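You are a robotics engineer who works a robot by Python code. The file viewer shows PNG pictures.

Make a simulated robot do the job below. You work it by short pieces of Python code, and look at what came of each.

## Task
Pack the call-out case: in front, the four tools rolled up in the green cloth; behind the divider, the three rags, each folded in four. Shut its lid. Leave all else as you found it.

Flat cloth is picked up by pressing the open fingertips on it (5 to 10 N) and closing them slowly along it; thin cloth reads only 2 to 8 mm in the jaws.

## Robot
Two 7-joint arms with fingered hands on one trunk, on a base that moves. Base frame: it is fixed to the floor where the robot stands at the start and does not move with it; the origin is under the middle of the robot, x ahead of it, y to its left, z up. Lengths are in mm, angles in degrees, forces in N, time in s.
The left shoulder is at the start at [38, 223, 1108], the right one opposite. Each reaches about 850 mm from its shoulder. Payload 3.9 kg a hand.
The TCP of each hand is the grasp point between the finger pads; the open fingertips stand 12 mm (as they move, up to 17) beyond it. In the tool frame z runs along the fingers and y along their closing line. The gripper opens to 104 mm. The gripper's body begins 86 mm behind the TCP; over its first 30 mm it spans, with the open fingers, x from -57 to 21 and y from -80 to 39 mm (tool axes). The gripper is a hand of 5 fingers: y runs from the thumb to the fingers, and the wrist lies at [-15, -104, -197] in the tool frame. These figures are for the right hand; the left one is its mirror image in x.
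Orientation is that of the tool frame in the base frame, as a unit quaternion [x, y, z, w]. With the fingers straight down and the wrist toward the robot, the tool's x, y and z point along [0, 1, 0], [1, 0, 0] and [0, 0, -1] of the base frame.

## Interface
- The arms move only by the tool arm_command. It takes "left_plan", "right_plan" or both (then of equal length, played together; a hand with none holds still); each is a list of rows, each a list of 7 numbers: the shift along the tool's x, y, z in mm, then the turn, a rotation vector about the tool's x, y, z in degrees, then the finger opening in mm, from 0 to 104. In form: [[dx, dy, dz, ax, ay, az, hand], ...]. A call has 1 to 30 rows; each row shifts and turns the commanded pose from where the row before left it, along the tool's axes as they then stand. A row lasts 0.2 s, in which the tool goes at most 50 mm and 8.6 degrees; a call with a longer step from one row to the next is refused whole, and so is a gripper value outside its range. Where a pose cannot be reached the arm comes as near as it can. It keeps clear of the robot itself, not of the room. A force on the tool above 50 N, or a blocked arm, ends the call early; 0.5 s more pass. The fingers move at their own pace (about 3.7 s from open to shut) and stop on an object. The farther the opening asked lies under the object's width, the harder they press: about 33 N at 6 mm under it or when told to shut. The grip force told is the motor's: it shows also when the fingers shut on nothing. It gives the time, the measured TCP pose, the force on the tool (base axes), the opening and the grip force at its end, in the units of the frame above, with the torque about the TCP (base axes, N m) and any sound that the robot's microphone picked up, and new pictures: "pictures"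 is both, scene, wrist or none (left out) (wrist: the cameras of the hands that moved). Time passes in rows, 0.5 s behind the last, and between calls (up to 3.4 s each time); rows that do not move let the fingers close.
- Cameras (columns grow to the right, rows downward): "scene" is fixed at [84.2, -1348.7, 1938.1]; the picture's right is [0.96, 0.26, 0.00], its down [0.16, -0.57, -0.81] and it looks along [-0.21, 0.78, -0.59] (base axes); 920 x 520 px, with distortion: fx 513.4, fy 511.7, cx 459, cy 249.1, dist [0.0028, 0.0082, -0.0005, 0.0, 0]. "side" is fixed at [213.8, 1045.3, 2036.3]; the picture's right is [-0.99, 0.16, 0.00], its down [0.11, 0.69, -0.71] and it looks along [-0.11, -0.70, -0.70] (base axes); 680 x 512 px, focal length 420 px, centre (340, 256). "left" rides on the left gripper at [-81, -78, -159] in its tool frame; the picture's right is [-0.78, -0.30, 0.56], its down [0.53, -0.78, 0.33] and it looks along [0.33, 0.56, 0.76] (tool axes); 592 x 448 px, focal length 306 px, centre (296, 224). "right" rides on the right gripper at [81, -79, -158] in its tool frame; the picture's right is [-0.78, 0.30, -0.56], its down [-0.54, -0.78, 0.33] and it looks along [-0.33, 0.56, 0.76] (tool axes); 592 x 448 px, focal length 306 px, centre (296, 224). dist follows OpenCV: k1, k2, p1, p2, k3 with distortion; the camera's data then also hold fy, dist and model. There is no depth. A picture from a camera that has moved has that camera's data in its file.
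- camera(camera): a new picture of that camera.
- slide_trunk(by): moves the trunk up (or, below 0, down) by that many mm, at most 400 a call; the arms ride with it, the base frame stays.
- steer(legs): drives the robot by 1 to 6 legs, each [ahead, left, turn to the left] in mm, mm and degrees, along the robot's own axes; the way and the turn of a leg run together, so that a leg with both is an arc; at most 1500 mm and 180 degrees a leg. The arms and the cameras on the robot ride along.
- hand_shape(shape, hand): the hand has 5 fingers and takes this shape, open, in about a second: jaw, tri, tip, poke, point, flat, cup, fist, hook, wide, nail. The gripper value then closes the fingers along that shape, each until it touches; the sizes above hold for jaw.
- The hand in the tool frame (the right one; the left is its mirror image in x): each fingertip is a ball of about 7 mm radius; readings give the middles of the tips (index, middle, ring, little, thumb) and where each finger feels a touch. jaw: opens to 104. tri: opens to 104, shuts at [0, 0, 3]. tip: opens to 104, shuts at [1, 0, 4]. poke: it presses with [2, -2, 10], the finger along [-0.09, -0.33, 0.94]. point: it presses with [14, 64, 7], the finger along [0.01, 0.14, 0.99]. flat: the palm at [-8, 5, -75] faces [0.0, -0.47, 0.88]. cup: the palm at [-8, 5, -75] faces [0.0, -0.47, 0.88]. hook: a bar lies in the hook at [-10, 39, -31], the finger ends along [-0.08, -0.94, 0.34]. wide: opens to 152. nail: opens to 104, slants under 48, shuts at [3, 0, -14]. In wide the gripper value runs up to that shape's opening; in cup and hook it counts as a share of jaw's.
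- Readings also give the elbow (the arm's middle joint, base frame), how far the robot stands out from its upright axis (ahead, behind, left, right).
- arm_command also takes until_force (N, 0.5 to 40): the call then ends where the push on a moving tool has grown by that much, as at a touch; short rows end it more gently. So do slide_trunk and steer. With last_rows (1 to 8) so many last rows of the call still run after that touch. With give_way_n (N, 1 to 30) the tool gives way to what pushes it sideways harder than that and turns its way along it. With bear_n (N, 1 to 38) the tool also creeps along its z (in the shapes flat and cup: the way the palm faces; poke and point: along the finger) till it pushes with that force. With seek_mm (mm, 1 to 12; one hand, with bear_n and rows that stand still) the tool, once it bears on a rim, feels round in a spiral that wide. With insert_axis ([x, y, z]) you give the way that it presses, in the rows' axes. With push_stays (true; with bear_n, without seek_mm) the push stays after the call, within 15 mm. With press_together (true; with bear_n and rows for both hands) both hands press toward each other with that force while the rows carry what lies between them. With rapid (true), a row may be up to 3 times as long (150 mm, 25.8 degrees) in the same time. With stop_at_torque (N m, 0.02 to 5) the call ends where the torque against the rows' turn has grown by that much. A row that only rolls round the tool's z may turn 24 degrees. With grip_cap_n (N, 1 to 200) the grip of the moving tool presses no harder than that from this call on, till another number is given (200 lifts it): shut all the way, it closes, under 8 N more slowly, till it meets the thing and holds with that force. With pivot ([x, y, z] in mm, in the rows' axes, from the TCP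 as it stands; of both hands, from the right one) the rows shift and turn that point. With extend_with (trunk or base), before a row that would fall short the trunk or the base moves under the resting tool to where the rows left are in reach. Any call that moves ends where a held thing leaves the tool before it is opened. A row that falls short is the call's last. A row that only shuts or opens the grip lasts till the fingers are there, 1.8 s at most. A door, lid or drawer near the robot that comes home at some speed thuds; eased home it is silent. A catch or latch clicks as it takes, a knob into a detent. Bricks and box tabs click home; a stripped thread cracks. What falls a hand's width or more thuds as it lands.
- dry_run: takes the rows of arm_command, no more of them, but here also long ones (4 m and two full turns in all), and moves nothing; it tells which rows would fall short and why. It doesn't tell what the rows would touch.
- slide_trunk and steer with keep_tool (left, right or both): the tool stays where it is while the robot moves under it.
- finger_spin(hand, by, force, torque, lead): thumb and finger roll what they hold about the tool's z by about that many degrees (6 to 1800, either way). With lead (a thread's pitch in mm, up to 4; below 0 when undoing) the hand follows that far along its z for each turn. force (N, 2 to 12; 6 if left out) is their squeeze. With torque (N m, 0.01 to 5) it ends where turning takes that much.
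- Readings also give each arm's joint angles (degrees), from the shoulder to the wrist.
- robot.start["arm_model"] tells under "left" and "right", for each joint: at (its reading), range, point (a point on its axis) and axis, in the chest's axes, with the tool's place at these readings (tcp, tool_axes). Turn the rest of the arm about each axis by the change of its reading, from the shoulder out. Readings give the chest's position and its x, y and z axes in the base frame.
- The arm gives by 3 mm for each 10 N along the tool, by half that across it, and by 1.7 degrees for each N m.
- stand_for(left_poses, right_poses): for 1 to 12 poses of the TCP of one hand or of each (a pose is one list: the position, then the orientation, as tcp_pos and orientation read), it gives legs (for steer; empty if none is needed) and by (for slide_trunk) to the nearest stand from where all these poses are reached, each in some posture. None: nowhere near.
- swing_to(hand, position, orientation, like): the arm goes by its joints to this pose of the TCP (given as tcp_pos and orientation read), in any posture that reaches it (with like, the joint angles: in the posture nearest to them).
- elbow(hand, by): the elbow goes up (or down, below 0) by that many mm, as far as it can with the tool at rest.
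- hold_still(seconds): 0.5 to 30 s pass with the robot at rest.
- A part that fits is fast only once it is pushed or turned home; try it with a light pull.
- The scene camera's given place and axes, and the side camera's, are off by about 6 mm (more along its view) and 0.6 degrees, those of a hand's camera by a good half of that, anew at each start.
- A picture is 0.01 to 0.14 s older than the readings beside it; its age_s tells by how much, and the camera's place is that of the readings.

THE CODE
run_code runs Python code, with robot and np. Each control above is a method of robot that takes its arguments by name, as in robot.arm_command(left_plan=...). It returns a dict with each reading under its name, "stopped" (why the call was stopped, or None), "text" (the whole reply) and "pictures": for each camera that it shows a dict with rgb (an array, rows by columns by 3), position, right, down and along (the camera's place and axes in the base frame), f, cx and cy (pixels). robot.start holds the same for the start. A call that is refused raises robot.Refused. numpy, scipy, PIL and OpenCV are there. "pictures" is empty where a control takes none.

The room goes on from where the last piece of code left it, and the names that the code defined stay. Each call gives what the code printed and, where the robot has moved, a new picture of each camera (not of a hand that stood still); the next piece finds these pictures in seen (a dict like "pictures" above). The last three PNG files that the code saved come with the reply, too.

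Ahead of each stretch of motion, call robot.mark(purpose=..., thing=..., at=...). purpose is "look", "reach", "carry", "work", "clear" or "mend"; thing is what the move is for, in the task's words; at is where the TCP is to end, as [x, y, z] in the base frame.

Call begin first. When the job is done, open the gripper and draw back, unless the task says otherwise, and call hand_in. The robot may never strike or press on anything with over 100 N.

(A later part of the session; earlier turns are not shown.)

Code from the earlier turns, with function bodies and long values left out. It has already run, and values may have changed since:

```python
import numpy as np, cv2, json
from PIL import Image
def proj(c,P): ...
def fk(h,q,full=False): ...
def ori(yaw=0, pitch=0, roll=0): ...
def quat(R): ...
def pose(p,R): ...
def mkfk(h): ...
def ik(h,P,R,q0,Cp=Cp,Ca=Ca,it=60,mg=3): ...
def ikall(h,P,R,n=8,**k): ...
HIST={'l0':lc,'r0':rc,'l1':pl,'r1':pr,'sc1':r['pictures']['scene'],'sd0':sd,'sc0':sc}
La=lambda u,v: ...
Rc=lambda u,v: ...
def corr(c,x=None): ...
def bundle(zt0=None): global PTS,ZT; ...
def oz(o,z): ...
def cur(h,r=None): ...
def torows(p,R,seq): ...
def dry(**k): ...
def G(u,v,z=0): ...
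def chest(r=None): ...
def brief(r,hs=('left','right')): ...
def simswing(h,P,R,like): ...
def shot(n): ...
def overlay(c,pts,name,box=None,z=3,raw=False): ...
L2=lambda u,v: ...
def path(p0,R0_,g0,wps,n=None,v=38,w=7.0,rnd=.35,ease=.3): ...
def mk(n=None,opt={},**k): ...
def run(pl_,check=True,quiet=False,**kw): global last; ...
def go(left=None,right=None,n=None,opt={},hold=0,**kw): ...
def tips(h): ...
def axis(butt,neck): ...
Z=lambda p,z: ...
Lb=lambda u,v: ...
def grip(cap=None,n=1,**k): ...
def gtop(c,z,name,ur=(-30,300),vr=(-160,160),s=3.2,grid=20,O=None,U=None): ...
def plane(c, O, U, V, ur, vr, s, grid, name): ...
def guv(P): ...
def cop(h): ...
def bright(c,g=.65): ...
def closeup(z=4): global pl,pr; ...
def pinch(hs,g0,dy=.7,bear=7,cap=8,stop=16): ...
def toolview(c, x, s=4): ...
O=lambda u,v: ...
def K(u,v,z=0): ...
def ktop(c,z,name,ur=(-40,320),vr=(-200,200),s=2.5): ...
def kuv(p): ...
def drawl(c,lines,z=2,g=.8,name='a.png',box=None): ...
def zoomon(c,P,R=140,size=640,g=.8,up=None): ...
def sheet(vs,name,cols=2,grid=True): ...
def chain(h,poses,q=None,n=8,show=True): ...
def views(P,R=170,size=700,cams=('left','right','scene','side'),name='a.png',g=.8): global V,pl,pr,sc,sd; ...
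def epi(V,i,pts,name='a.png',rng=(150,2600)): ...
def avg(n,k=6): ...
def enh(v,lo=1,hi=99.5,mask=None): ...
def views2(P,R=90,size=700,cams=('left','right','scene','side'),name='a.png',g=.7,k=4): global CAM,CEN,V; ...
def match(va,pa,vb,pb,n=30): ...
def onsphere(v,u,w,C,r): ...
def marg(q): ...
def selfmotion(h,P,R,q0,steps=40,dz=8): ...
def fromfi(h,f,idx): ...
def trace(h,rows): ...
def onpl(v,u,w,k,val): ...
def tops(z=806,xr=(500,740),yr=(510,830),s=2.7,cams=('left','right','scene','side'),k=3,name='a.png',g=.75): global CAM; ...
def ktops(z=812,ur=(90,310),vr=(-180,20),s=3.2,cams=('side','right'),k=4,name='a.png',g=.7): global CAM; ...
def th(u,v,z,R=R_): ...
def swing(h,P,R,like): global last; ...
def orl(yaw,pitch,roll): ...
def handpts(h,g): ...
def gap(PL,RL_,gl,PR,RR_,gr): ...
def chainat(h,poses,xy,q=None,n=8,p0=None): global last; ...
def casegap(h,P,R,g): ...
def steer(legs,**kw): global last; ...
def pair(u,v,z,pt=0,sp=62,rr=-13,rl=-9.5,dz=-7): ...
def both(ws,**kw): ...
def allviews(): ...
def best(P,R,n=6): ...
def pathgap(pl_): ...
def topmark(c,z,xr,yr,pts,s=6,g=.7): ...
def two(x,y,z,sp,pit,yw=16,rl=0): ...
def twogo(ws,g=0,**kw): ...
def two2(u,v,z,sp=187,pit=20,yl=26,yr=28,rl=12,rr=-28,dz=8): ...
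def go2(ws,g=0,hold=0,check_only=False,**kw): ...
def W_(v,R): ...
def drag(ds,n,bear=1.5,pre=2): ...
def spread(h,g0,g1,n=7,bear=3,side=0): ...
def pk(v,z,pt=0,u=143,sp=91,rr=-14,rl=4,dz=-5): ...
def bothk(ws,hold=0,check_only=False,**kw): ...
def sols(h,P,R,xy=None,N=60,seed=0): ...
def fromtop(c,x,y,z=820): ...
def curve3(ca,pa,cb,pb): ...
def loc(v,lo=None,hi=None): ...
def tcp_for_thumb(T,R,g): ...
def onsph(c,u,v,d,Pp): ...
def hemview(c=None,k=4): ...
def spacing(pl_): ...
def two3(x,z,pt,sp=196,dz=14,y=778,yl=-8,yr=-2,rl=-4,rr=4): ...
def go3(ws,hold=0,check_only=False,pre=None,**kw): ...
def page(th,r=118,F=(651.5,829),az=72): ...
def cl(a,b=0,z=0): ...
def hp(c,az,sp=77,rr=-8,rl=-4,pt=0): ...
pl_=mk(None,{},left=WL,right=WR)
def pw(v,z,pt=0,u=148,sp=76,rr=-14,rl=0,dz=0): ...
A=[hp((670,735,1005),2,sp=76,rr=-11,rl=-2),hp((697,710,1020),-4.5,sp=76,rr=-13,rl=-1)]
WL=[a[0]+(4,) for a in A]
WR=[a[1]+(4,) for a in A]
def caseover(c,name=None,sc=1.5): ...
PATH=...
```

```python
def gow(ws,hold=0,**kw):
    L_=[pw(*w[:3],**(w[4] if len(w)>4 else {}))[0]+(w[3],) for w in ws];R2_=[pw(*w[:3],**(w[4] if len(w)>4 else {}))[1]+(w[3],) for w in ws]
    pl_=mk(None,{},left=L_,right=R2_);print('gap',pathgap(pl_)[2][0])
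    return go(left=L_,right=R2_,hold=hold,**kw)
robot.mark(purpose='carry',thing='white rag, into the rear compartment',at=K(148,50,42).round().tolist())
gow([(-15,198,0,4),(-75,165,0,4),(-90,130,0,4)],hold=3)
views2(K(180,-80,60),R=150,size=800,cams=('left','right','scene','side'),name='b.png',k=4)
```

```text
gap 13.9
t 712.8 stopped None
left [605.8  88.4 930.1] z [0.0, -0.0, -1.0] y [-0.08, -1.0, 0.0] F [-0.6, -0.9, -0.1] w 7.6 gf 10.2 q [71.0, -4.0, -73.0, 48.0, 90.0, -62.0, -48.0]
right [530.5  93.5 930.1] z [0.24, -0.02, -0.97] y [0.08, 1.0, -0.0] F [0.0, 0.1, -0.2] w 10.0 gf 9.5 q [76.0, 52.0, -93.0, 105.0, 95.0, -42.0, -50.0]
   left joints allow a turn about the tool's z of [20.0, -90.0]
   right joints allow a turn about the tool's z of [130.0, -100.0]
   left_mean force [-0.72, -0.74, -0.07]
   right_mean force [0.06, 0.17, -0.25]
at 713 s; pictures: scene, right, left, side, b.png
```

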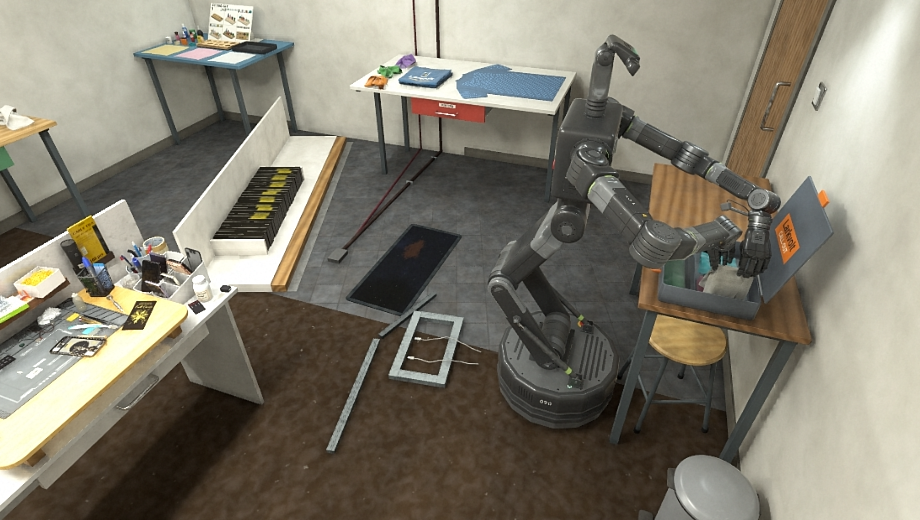

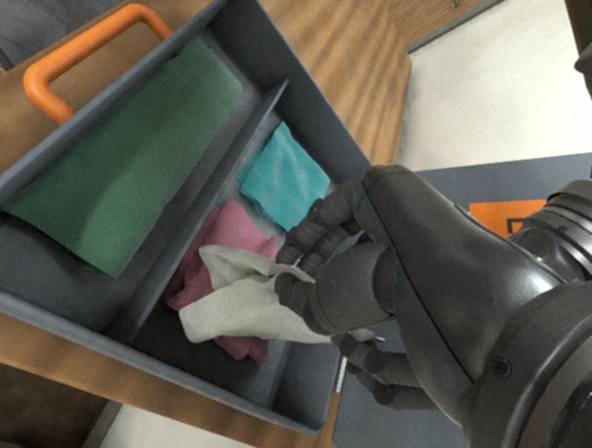

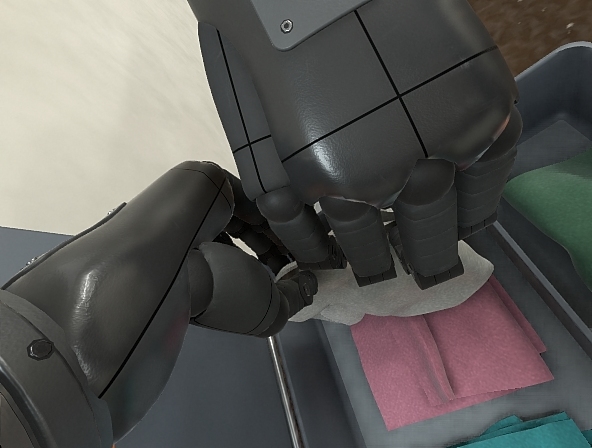

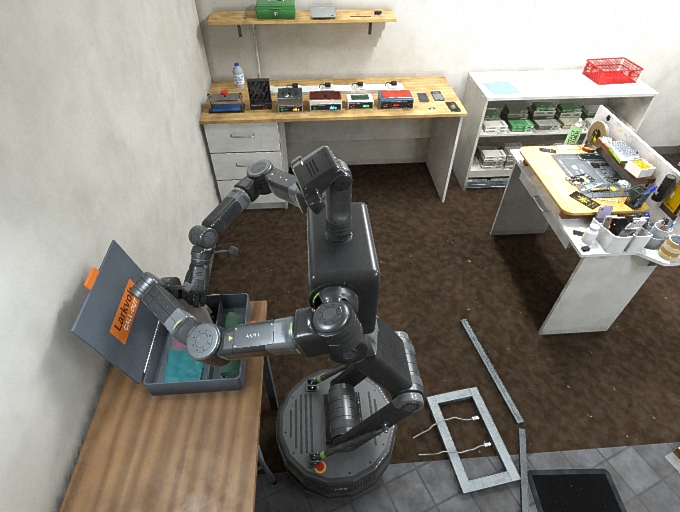

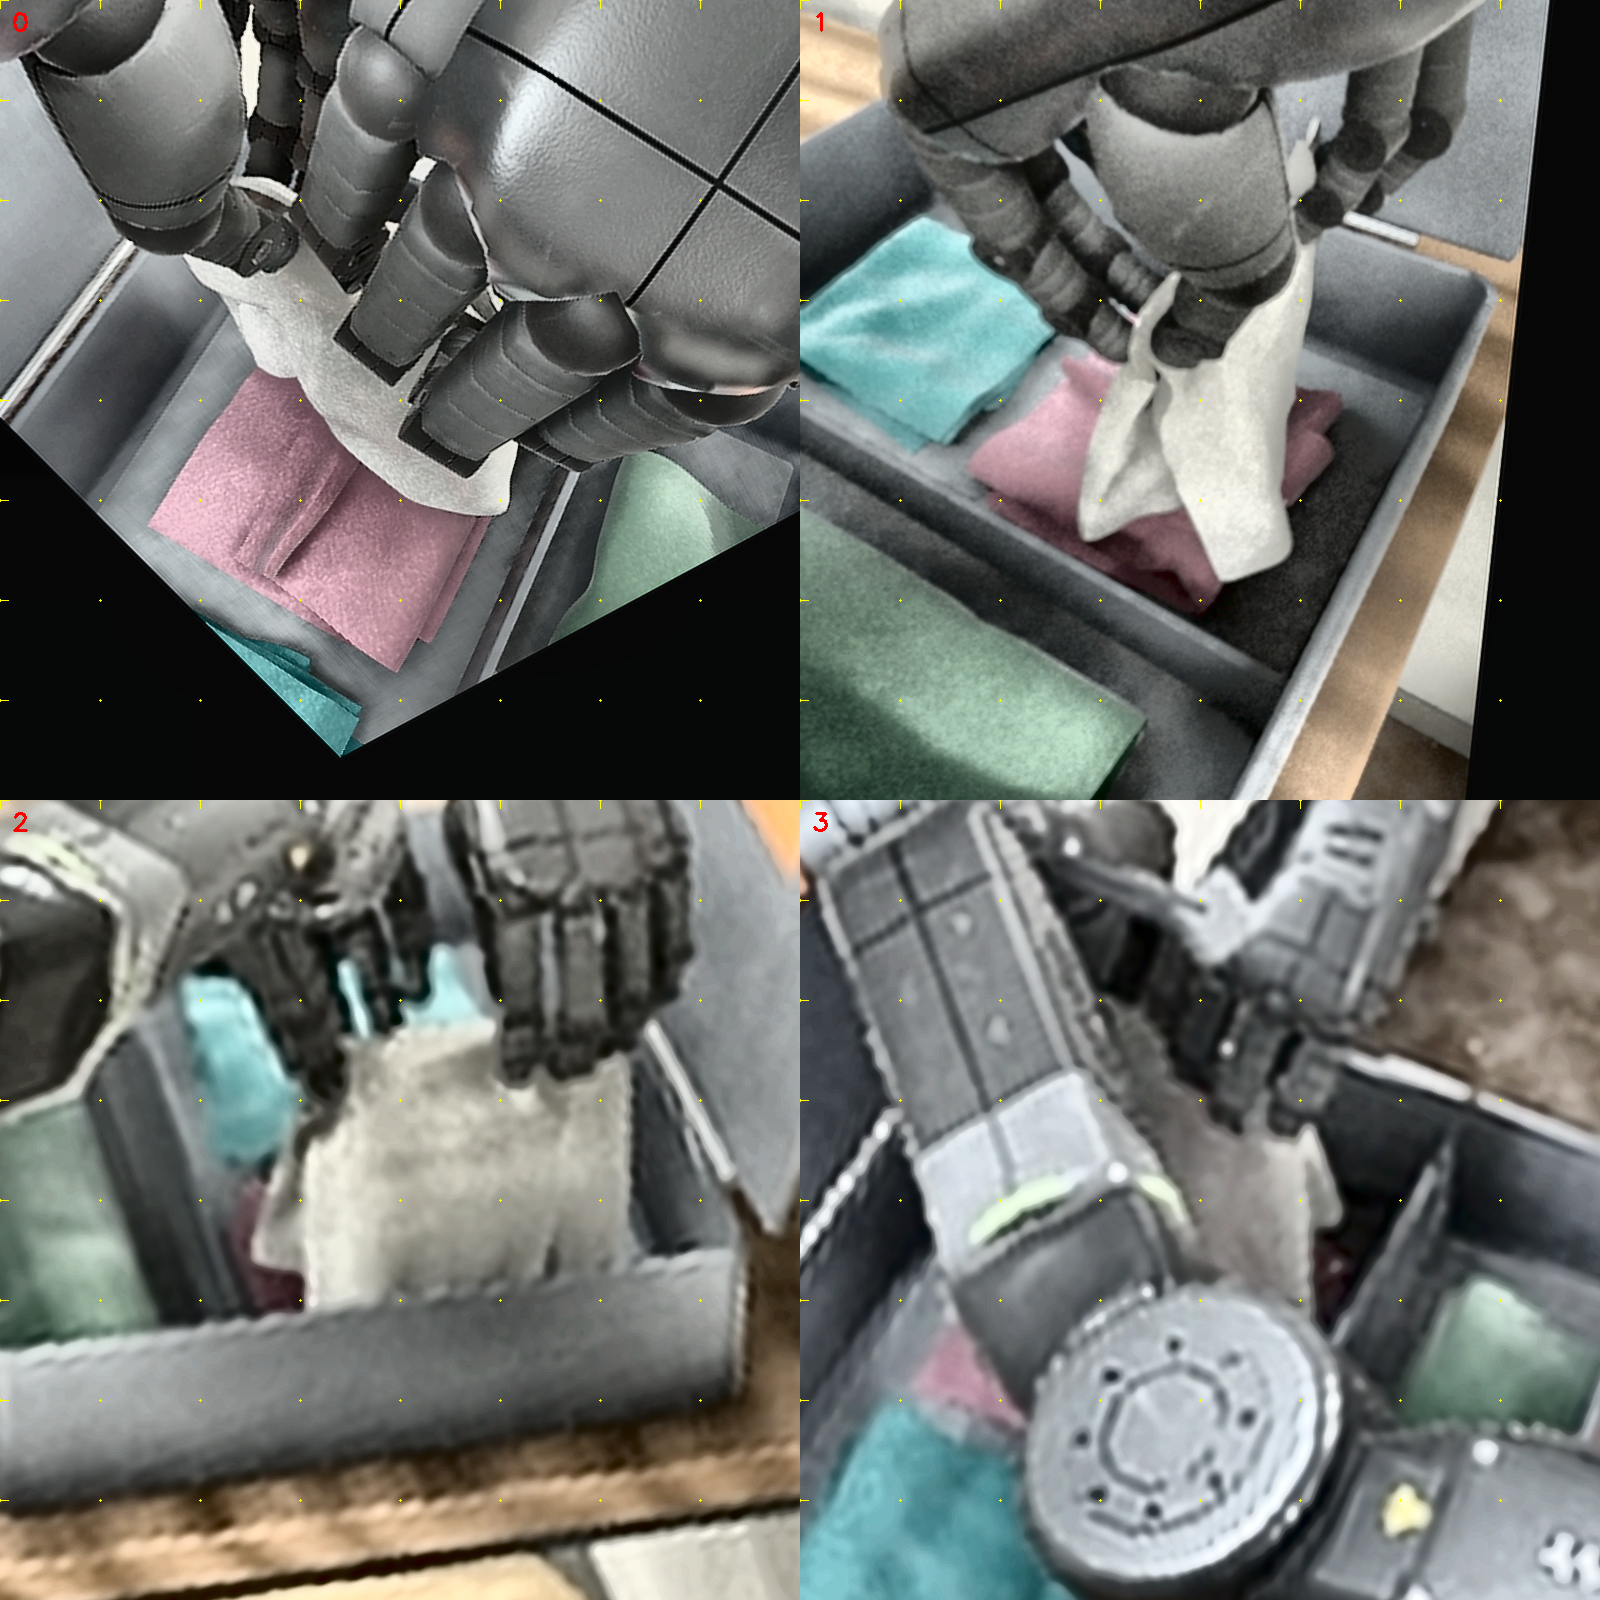

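```python
gow([(-82,118,1,2),(-58,112,3,3),(-30,107,6,3)],hold=1)
views2(K(180,-50,50),R=150,size=800,cams=('left','right','scene','side'),name='b.png',k=4)
```

```text
gap 13.4
t 715.1 stopped None
left [611.  148.  906.8] z [-0.01, -0.1, -0.99] y [-0.08, -0.99, 0.1] F [-0.8, -0.8, 0.2] w 7.6 gf 9.9 q [68.0, 8.0, -77.0, 57.0, 100.0, -57.0, -55.0]
right [535.5 153.7 907.4] z [0.23, -0.12, -0.97] y [0.08, 0.99, -0.1] F [0.0, -0.2, -0.2] w 10.0 gf 10.4 q [77.0, 40.0, -97.0, 103.0, 80.0, -44.0, -33.0]
   left joints allow a turn about the tool's z of [30.0, -90.0]
   right joints allow a turn about the tool's z of [150.0, -100.0]
at 715 s; pictures: scene, right, left, side, b.png
```

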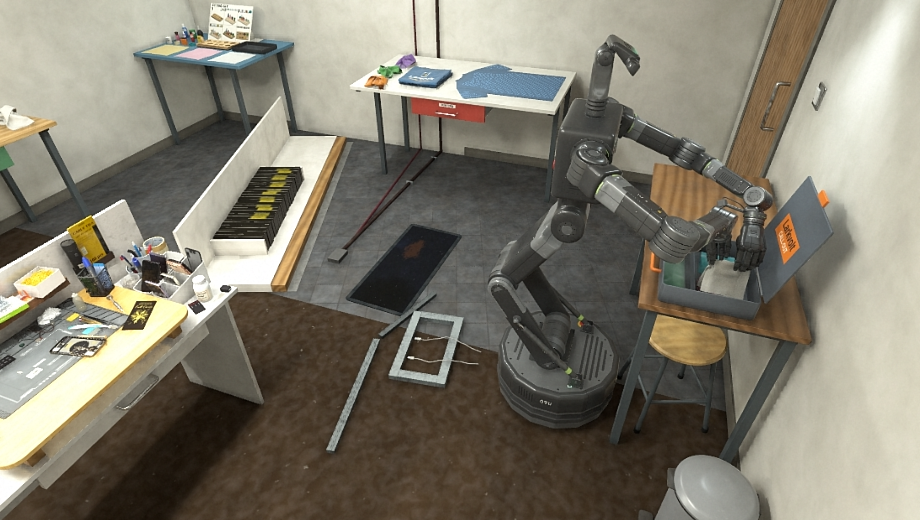

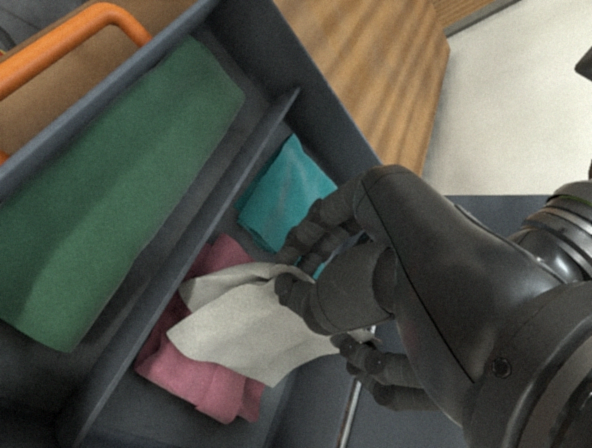

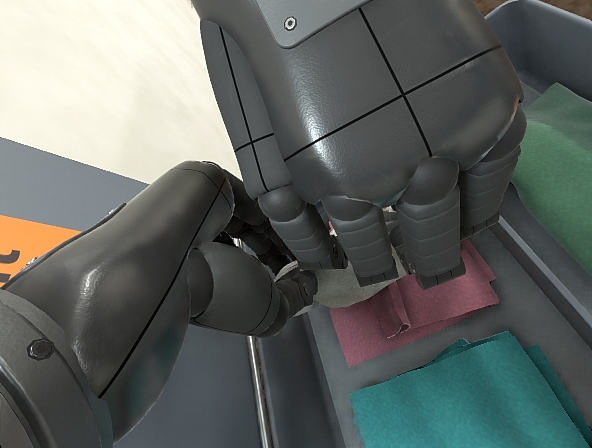

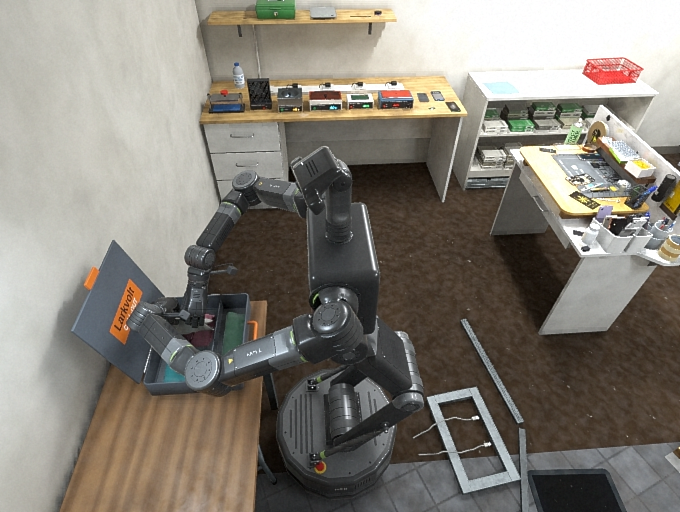

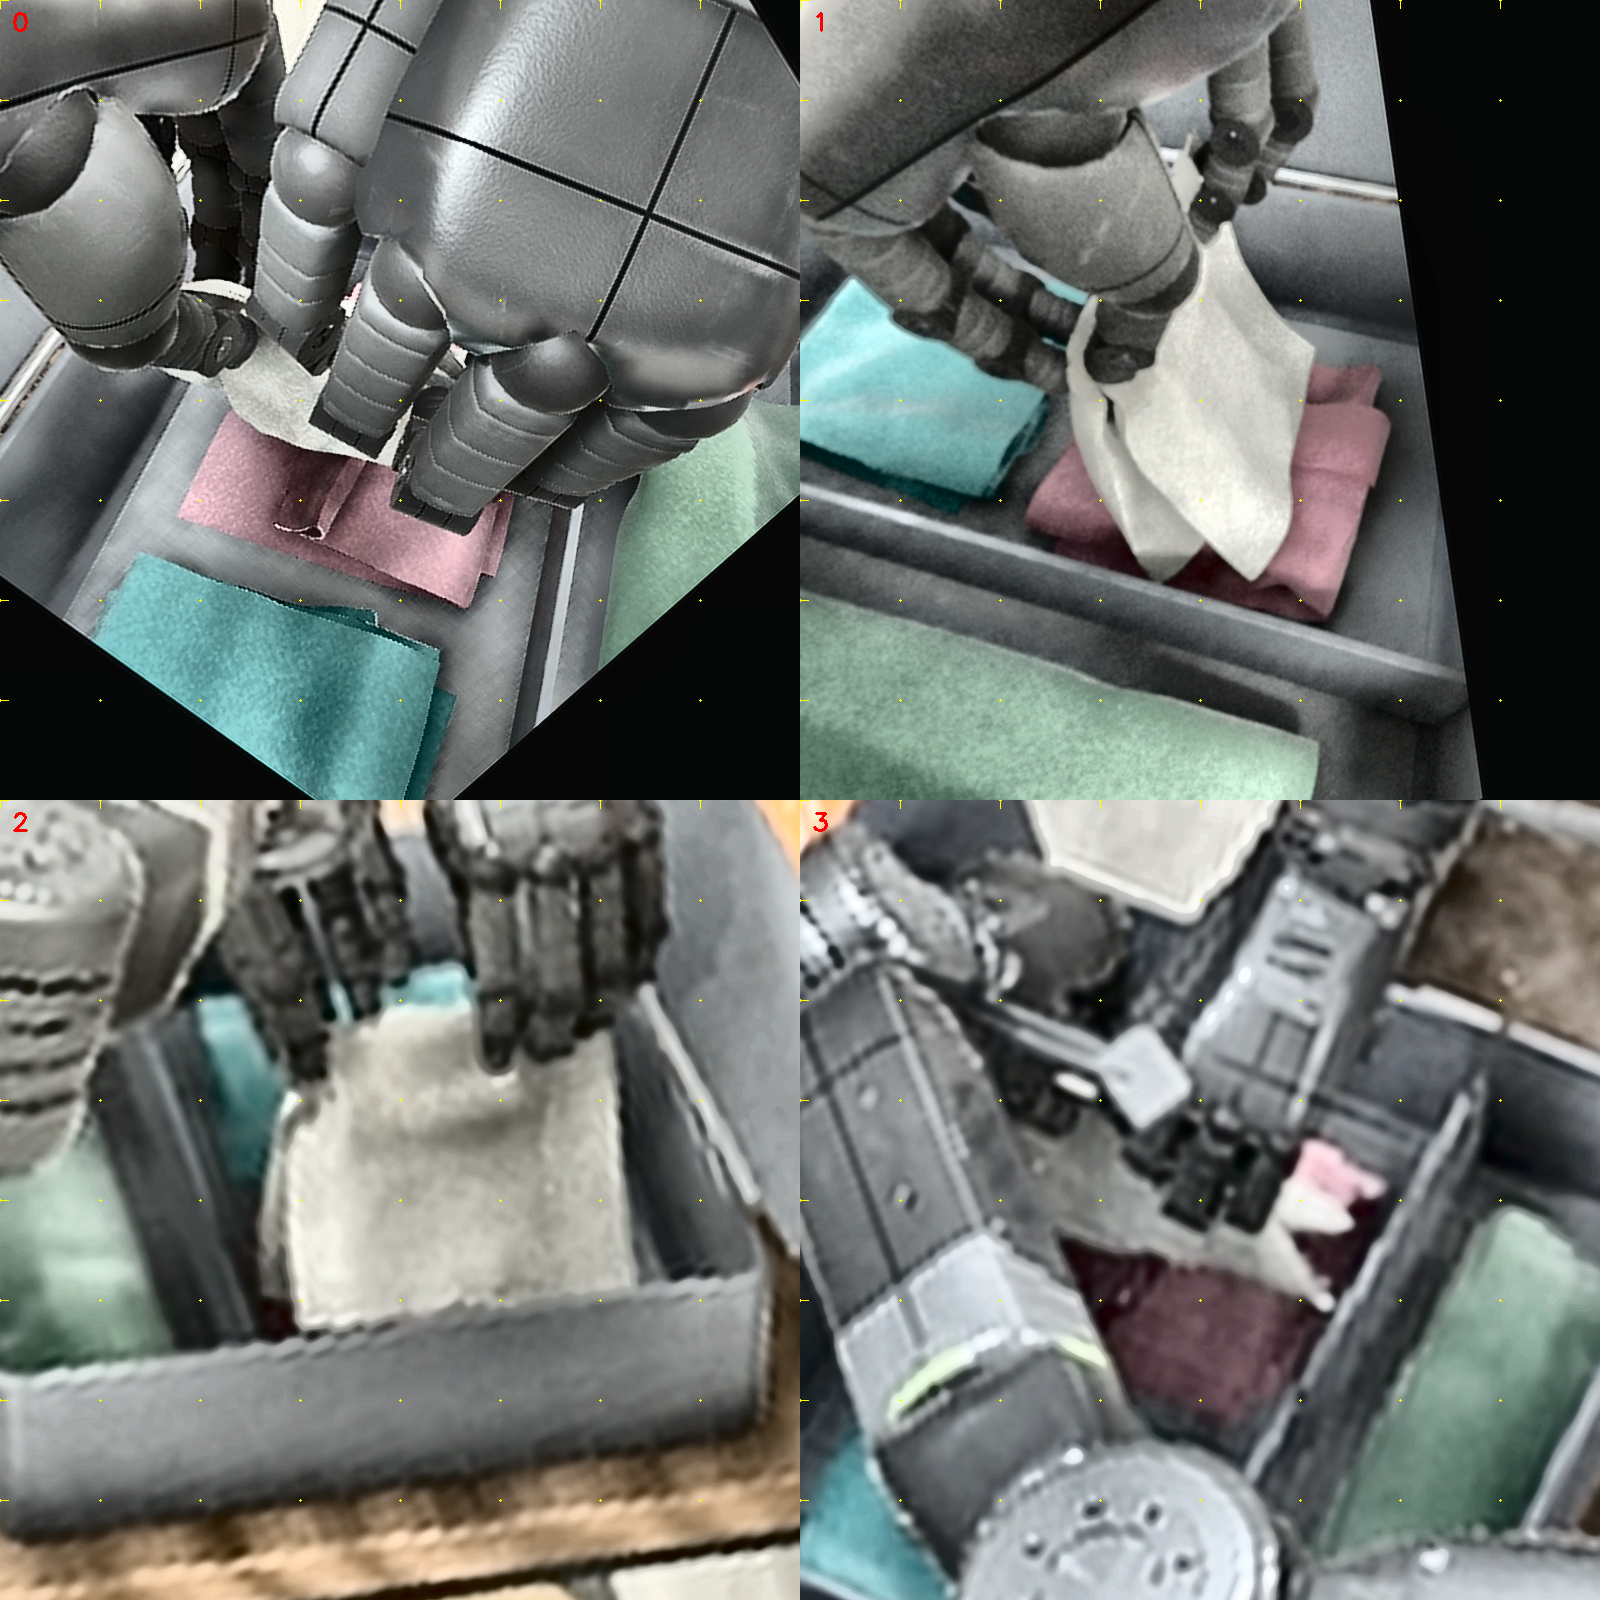

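```python
gow([(0,97,9,3),(26,80,12,3),(43,60,15,3),(50,42,16,3)],hold=2)
views2(K(190,0,30),R=150,size=800,cams=('left','right','scene','side'),name='b.png',k=4)
```

```text
gap 13.7
t 718.6 stopped None
left [617.3 227.8 842. ] z [-0.02, -0.27, -0.96] y [-0.08, -0.96, 0.27] F [-1.0, -0.6, 0.3] w 7.2 gf 9.5 q [56.0, 17.0, -68.0, 54.0, 110.0, -57.0, -78.0]
right [540.9 233.8 841.1] z [0.22, -0.29, -0.93] y [0.08, 0.96, -0.28] F [0.2, 0.2, -0.4] w 10.0 gf 10.1 q [74.0, 20.0, -102.0, 90.0, 68.0, -49.0, -19.0]
   left joints allow a turn about the tool's z of [30.0, -30.0]
   right joints allow a turn about the tool's z of [140.0, -90.0]
   left_mean force [-0.89, -0.62, 0.22]
   right_mean force [0.4, 0.17, -0.32]
at 719 s; pictures: scene, right, left, side, b.png
```

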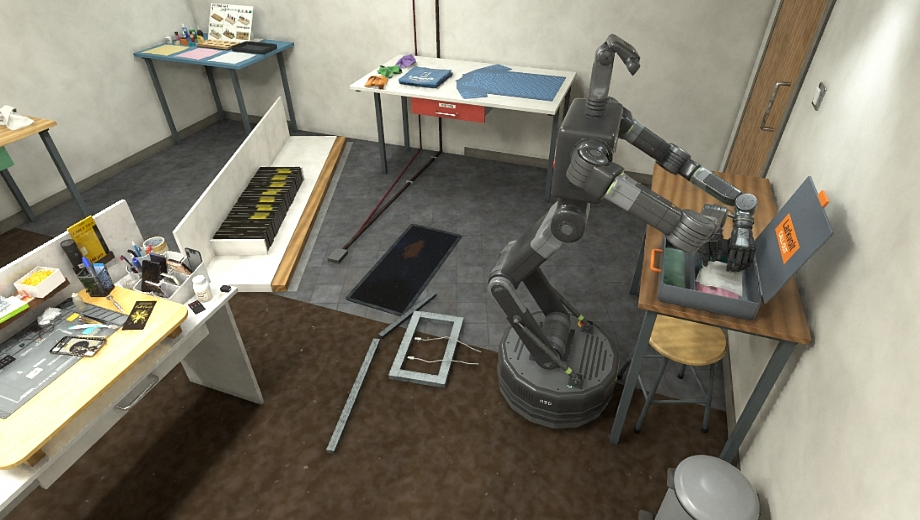

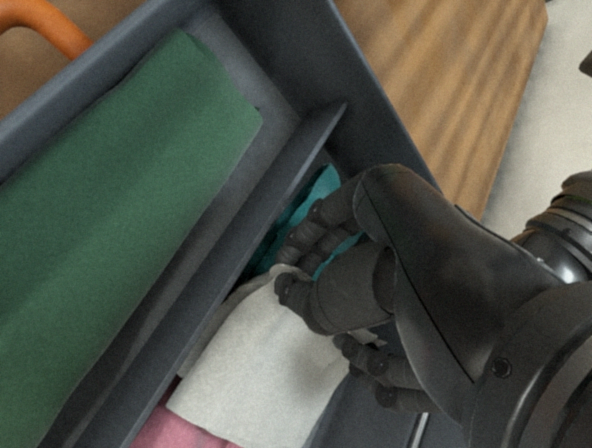

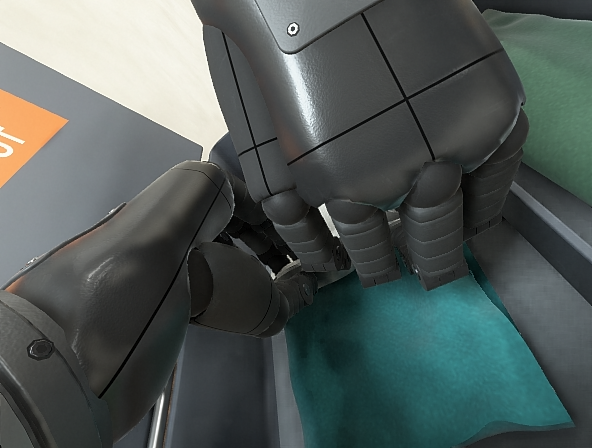

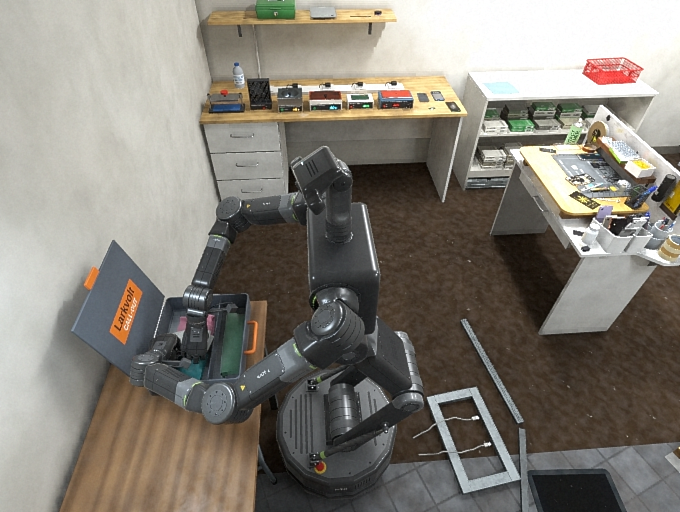

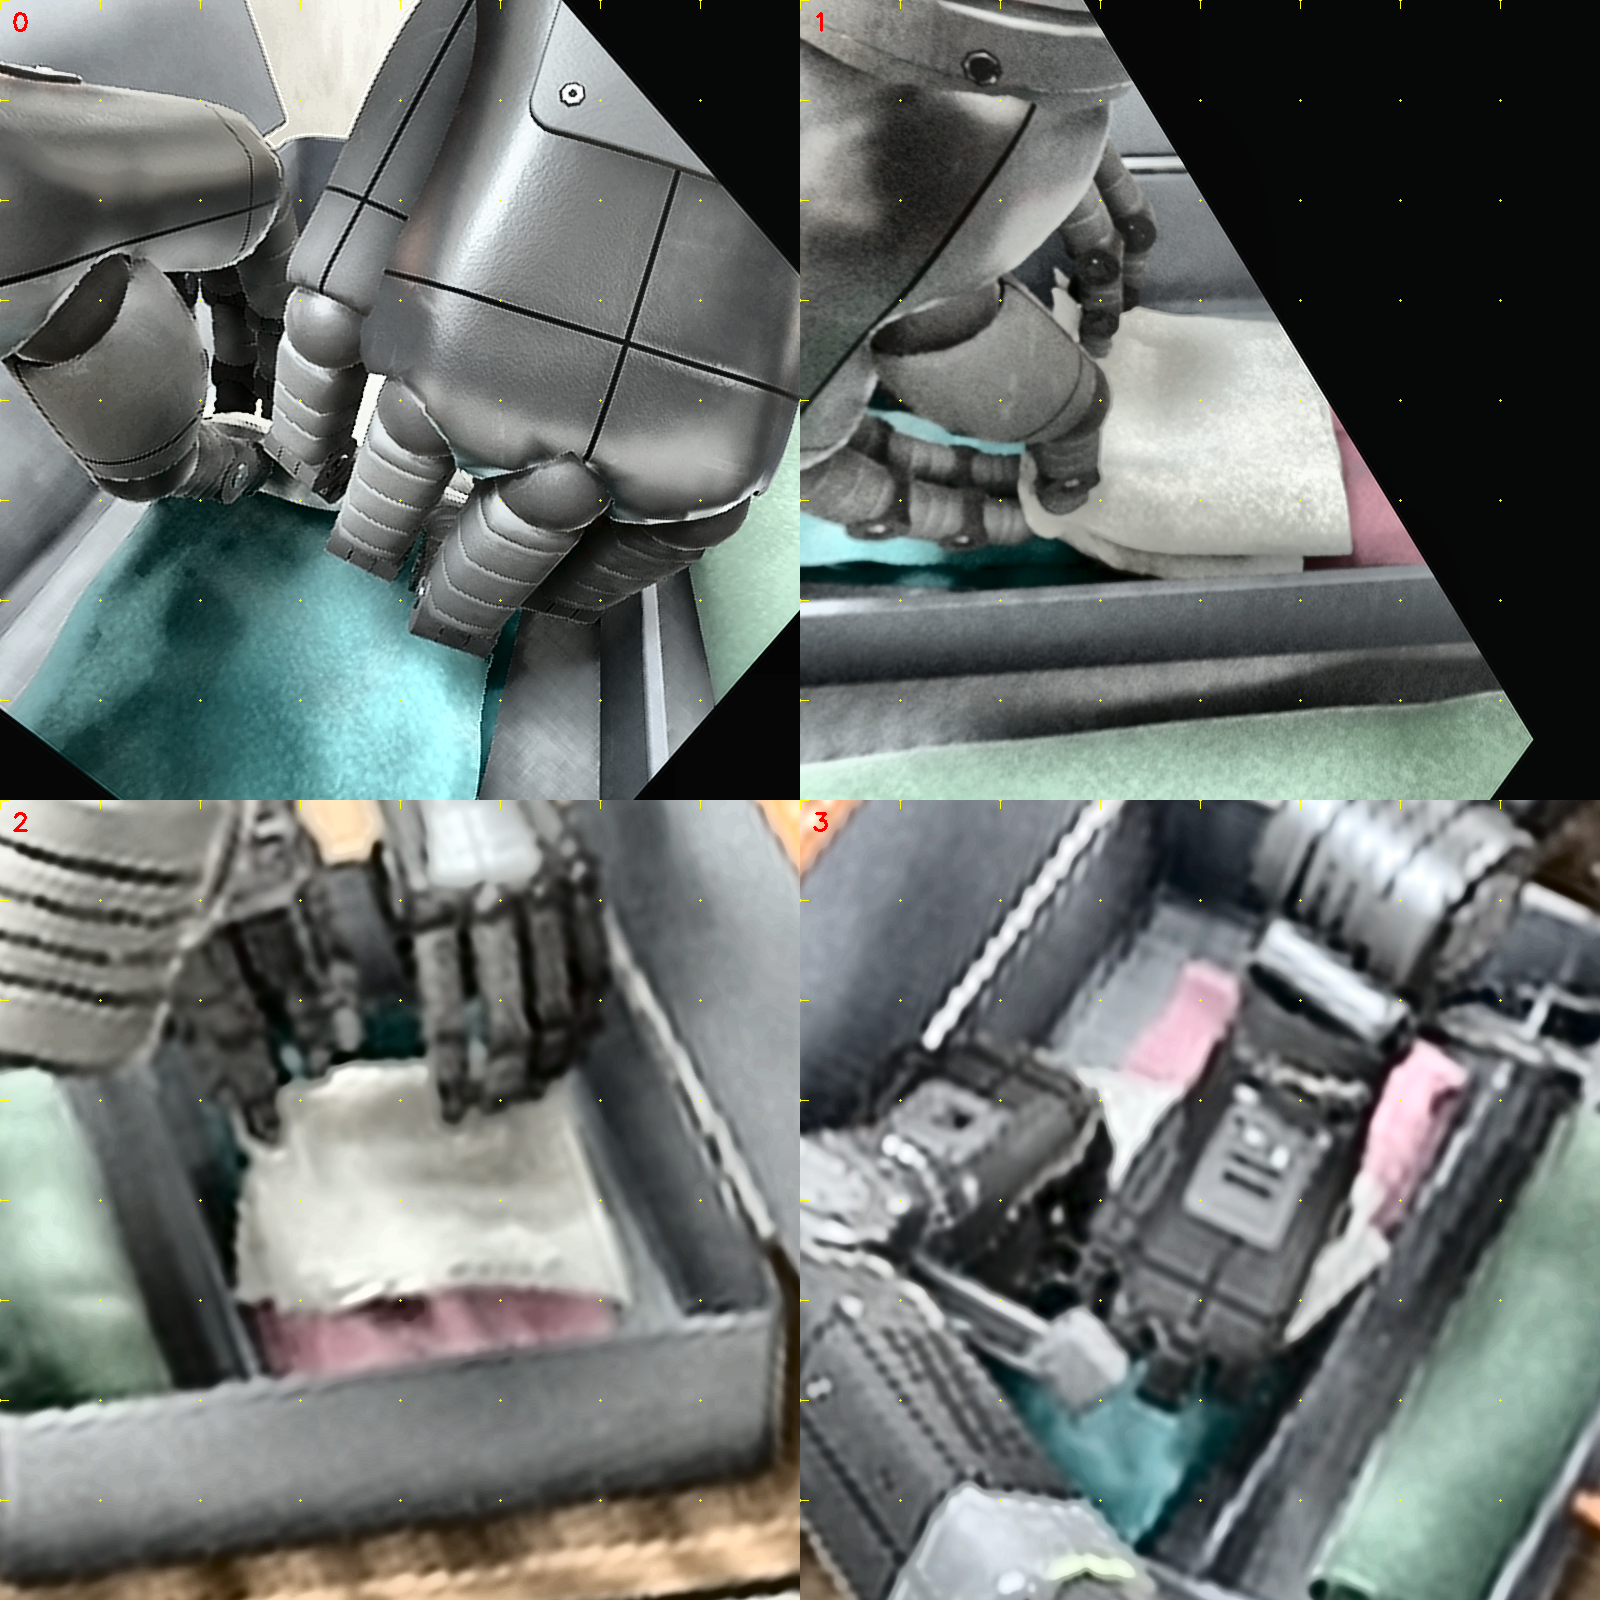

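```python
robot.mark(purpose='clear',thing='white rag',at=K(148,62,140).round().tolist())
def og(w,g):return (w[0],w[1],g)
steps=[(50,42,16,28,4),(56,62,14,30,3),(62,100,8,30,3),(64,150,2,30,3)]
WL=[og(pw(*s[:3])[0],s[3])+(s[4],) for s in steps];WR=[og(pw(*s[:3])[1],s[3])+(s[4],) for s in steps]
print(pathgap(mk(None,{},left=WL,right=WR)))
go(left=WL,right=WR,hold=4)
views2(K(190,10,30),R=150,size=800,cams=('left','right','scene','side'),name='b.png',k=4)
```

```text
(4, 14, (np.float64(13.9), [-3.0, -31.0, -65.0], [-45.0, 34.0, -43.0]))
t 722.4 stopped None
left [618.7 241.1 950.5] z [-0.0, -0.04, -1.0] y [-0.08, -1.0, 0.04] F [-0.3, -0.7, 0.1] w 29.6 gf 0.1 q [72.0, 22.0, -76.0, 69.0, 101.0, -63.0, -52.0]
right [543.3 246.5 950.7] z [0.24, -0.06, -0.97] y [0.08, 1.0, -0.04] F [-0.4, 0.0, -0.2] w 30.0 gf 0.1 q [80.0, 29.0, -93.0, 101.0, 78.0, -46.0, -21.0]
   left joints allow a turn about the tool's z of [50.0, -90.0]
   right joints allow a turn about the tool's z of [170.0, -100.0]
   left_mean force [-0.31, -0.74, 0.11]
   right_mean force [-0.5, 0.0, -0.22]
at 722 s; pictures: scene, right, left, side, b.png
```

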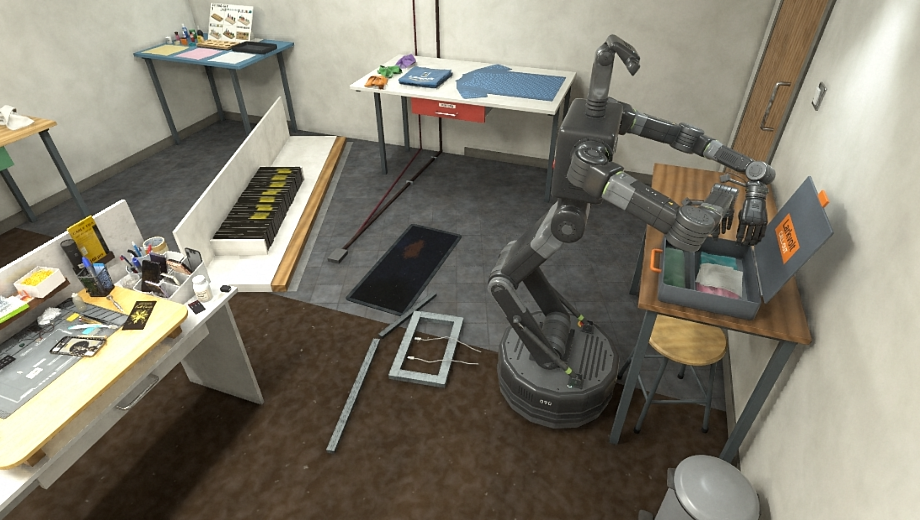

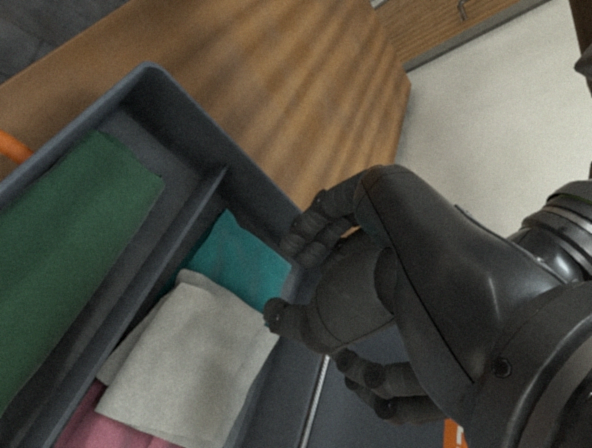

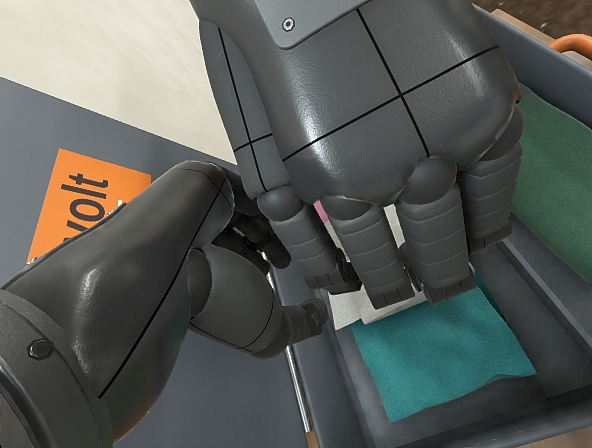

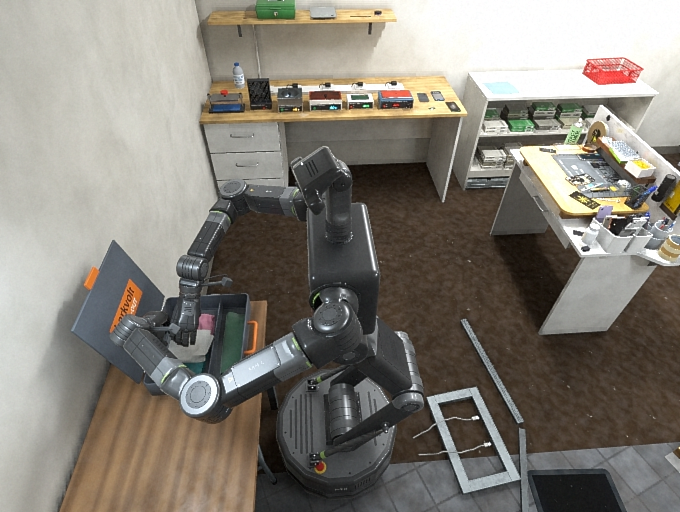

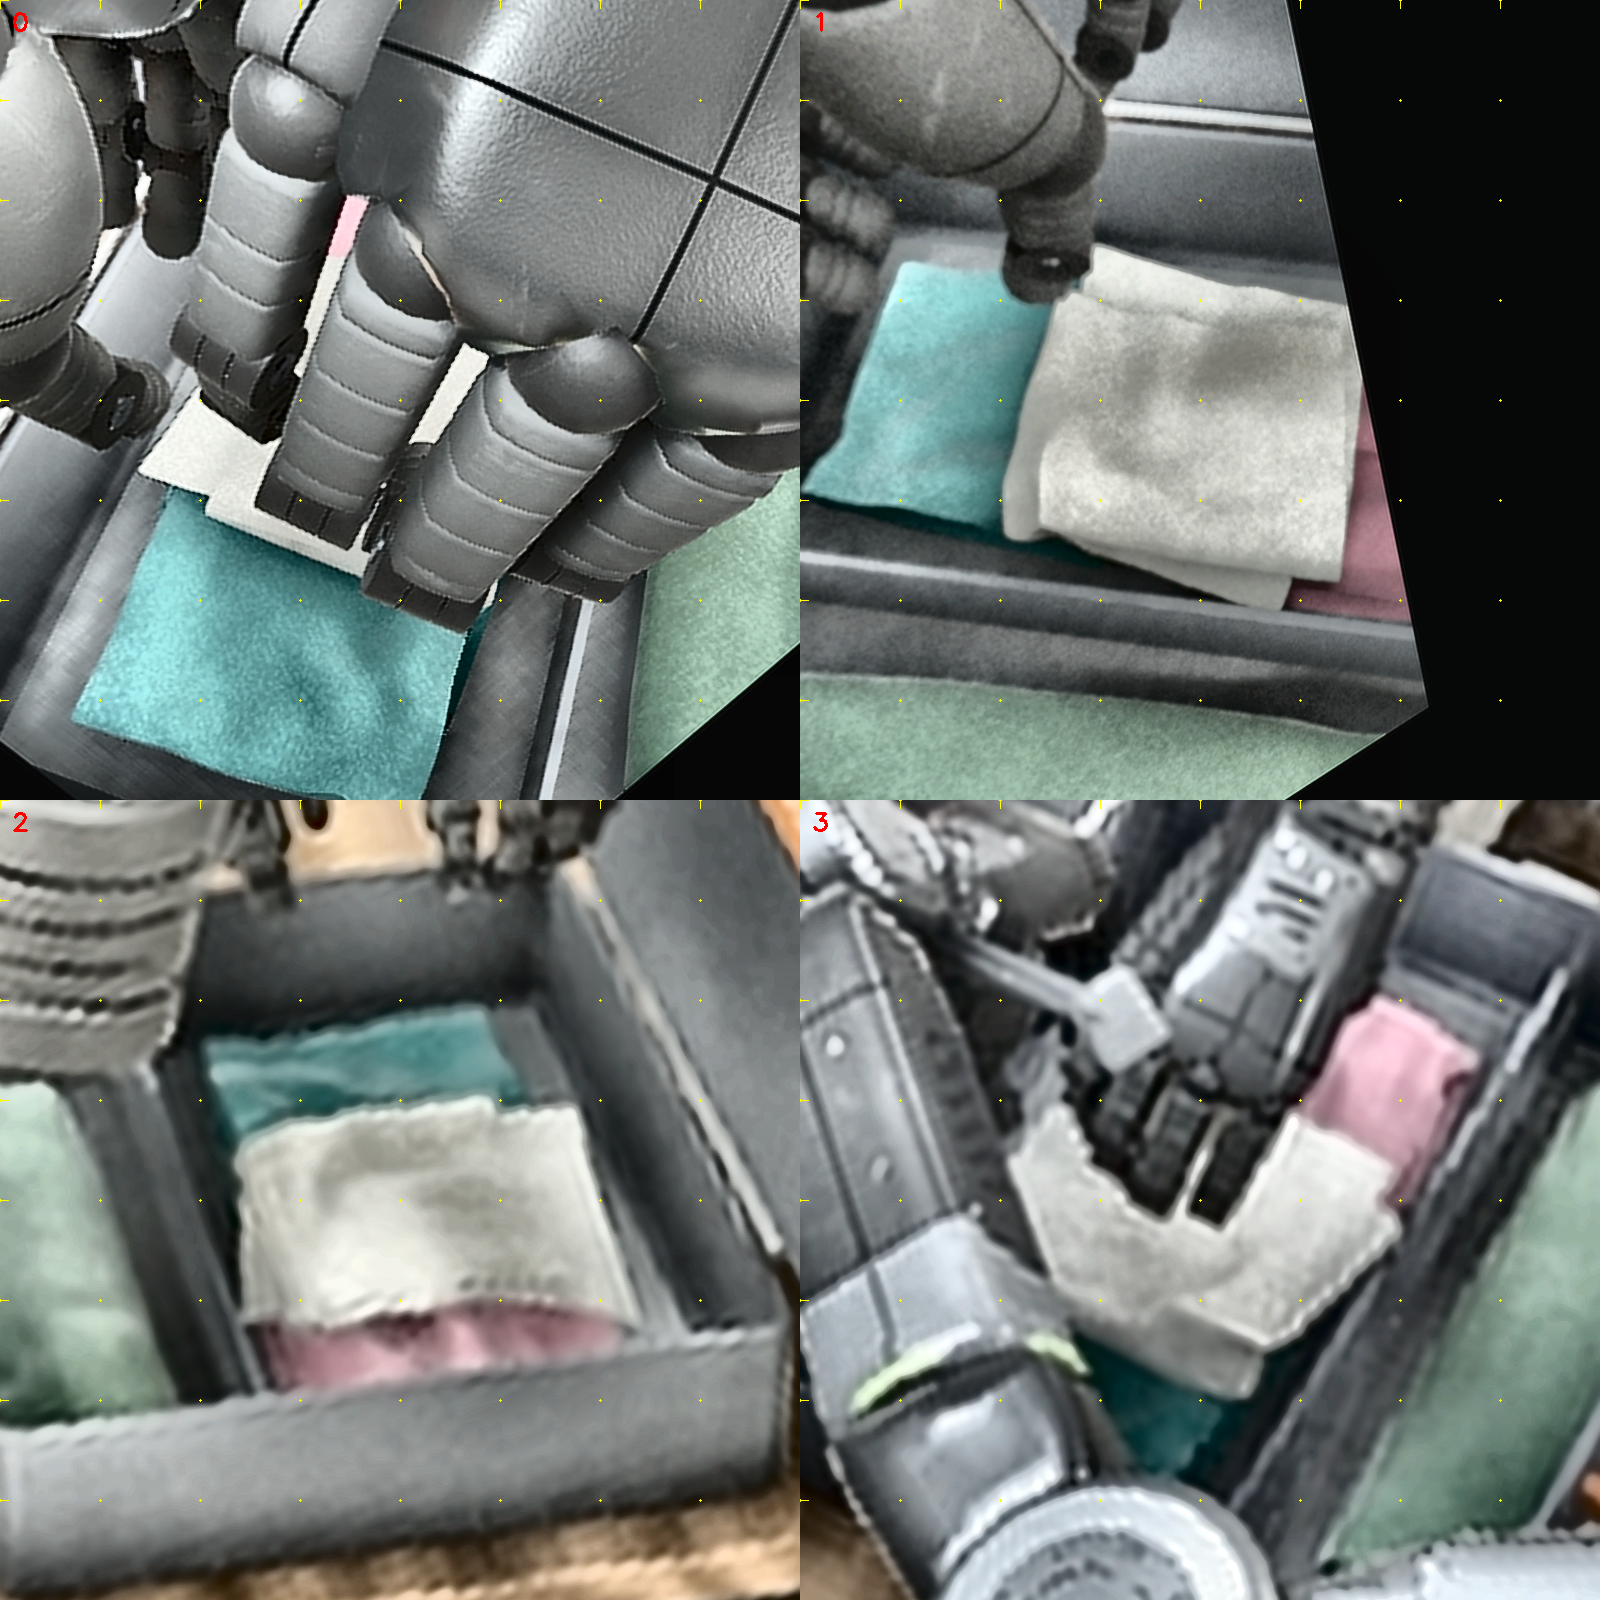

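```python
CAM={c:avg(c,8) for c in ('scene','side')}
V=[enh(zoomon(CAM[c],K(380,8,365),90,800,.8)) for c in ('scene','side')]+[enh(zoomon(CAM[c],K(0,8,55),110,800,.8)) for c in ('scene','side')]
sheet(V,'b.png')
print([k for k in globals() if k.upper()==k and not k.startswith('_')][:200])
print(list(HIST.keys())[:50])
```

```text
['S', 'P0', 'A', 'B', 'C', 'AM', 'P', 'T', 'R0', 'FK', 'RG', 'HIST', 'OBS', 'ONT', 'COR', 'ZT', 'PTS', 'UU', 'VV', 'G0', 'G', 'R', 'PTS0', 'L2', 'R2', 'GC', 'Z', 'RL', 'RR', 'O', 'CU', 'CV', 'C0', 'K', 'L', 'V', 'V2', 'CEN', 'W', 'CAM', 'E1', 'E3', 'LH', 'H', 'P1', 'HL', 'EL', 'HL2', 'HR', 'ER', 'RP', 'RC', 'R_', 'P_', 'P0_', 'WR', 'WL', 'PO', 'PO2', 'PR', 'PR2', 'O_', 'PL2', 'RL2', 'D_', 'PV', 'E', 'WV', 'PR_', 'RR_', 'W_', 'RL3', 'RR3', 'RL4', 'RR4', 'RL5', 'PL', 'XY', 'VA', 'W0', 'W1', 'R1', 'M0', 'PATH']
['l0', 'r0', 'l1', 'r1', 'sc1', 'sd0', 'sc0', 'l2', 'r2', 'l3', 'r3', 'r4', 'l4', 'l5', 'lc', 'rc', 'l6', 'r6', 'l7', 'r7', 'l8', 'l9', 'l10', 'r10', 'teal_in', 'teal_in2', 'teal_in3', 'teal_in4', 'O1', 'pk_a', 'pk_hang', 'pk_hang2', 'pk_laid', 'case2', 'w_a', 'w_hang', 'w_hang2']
at 722 s; pictures: b.png
```

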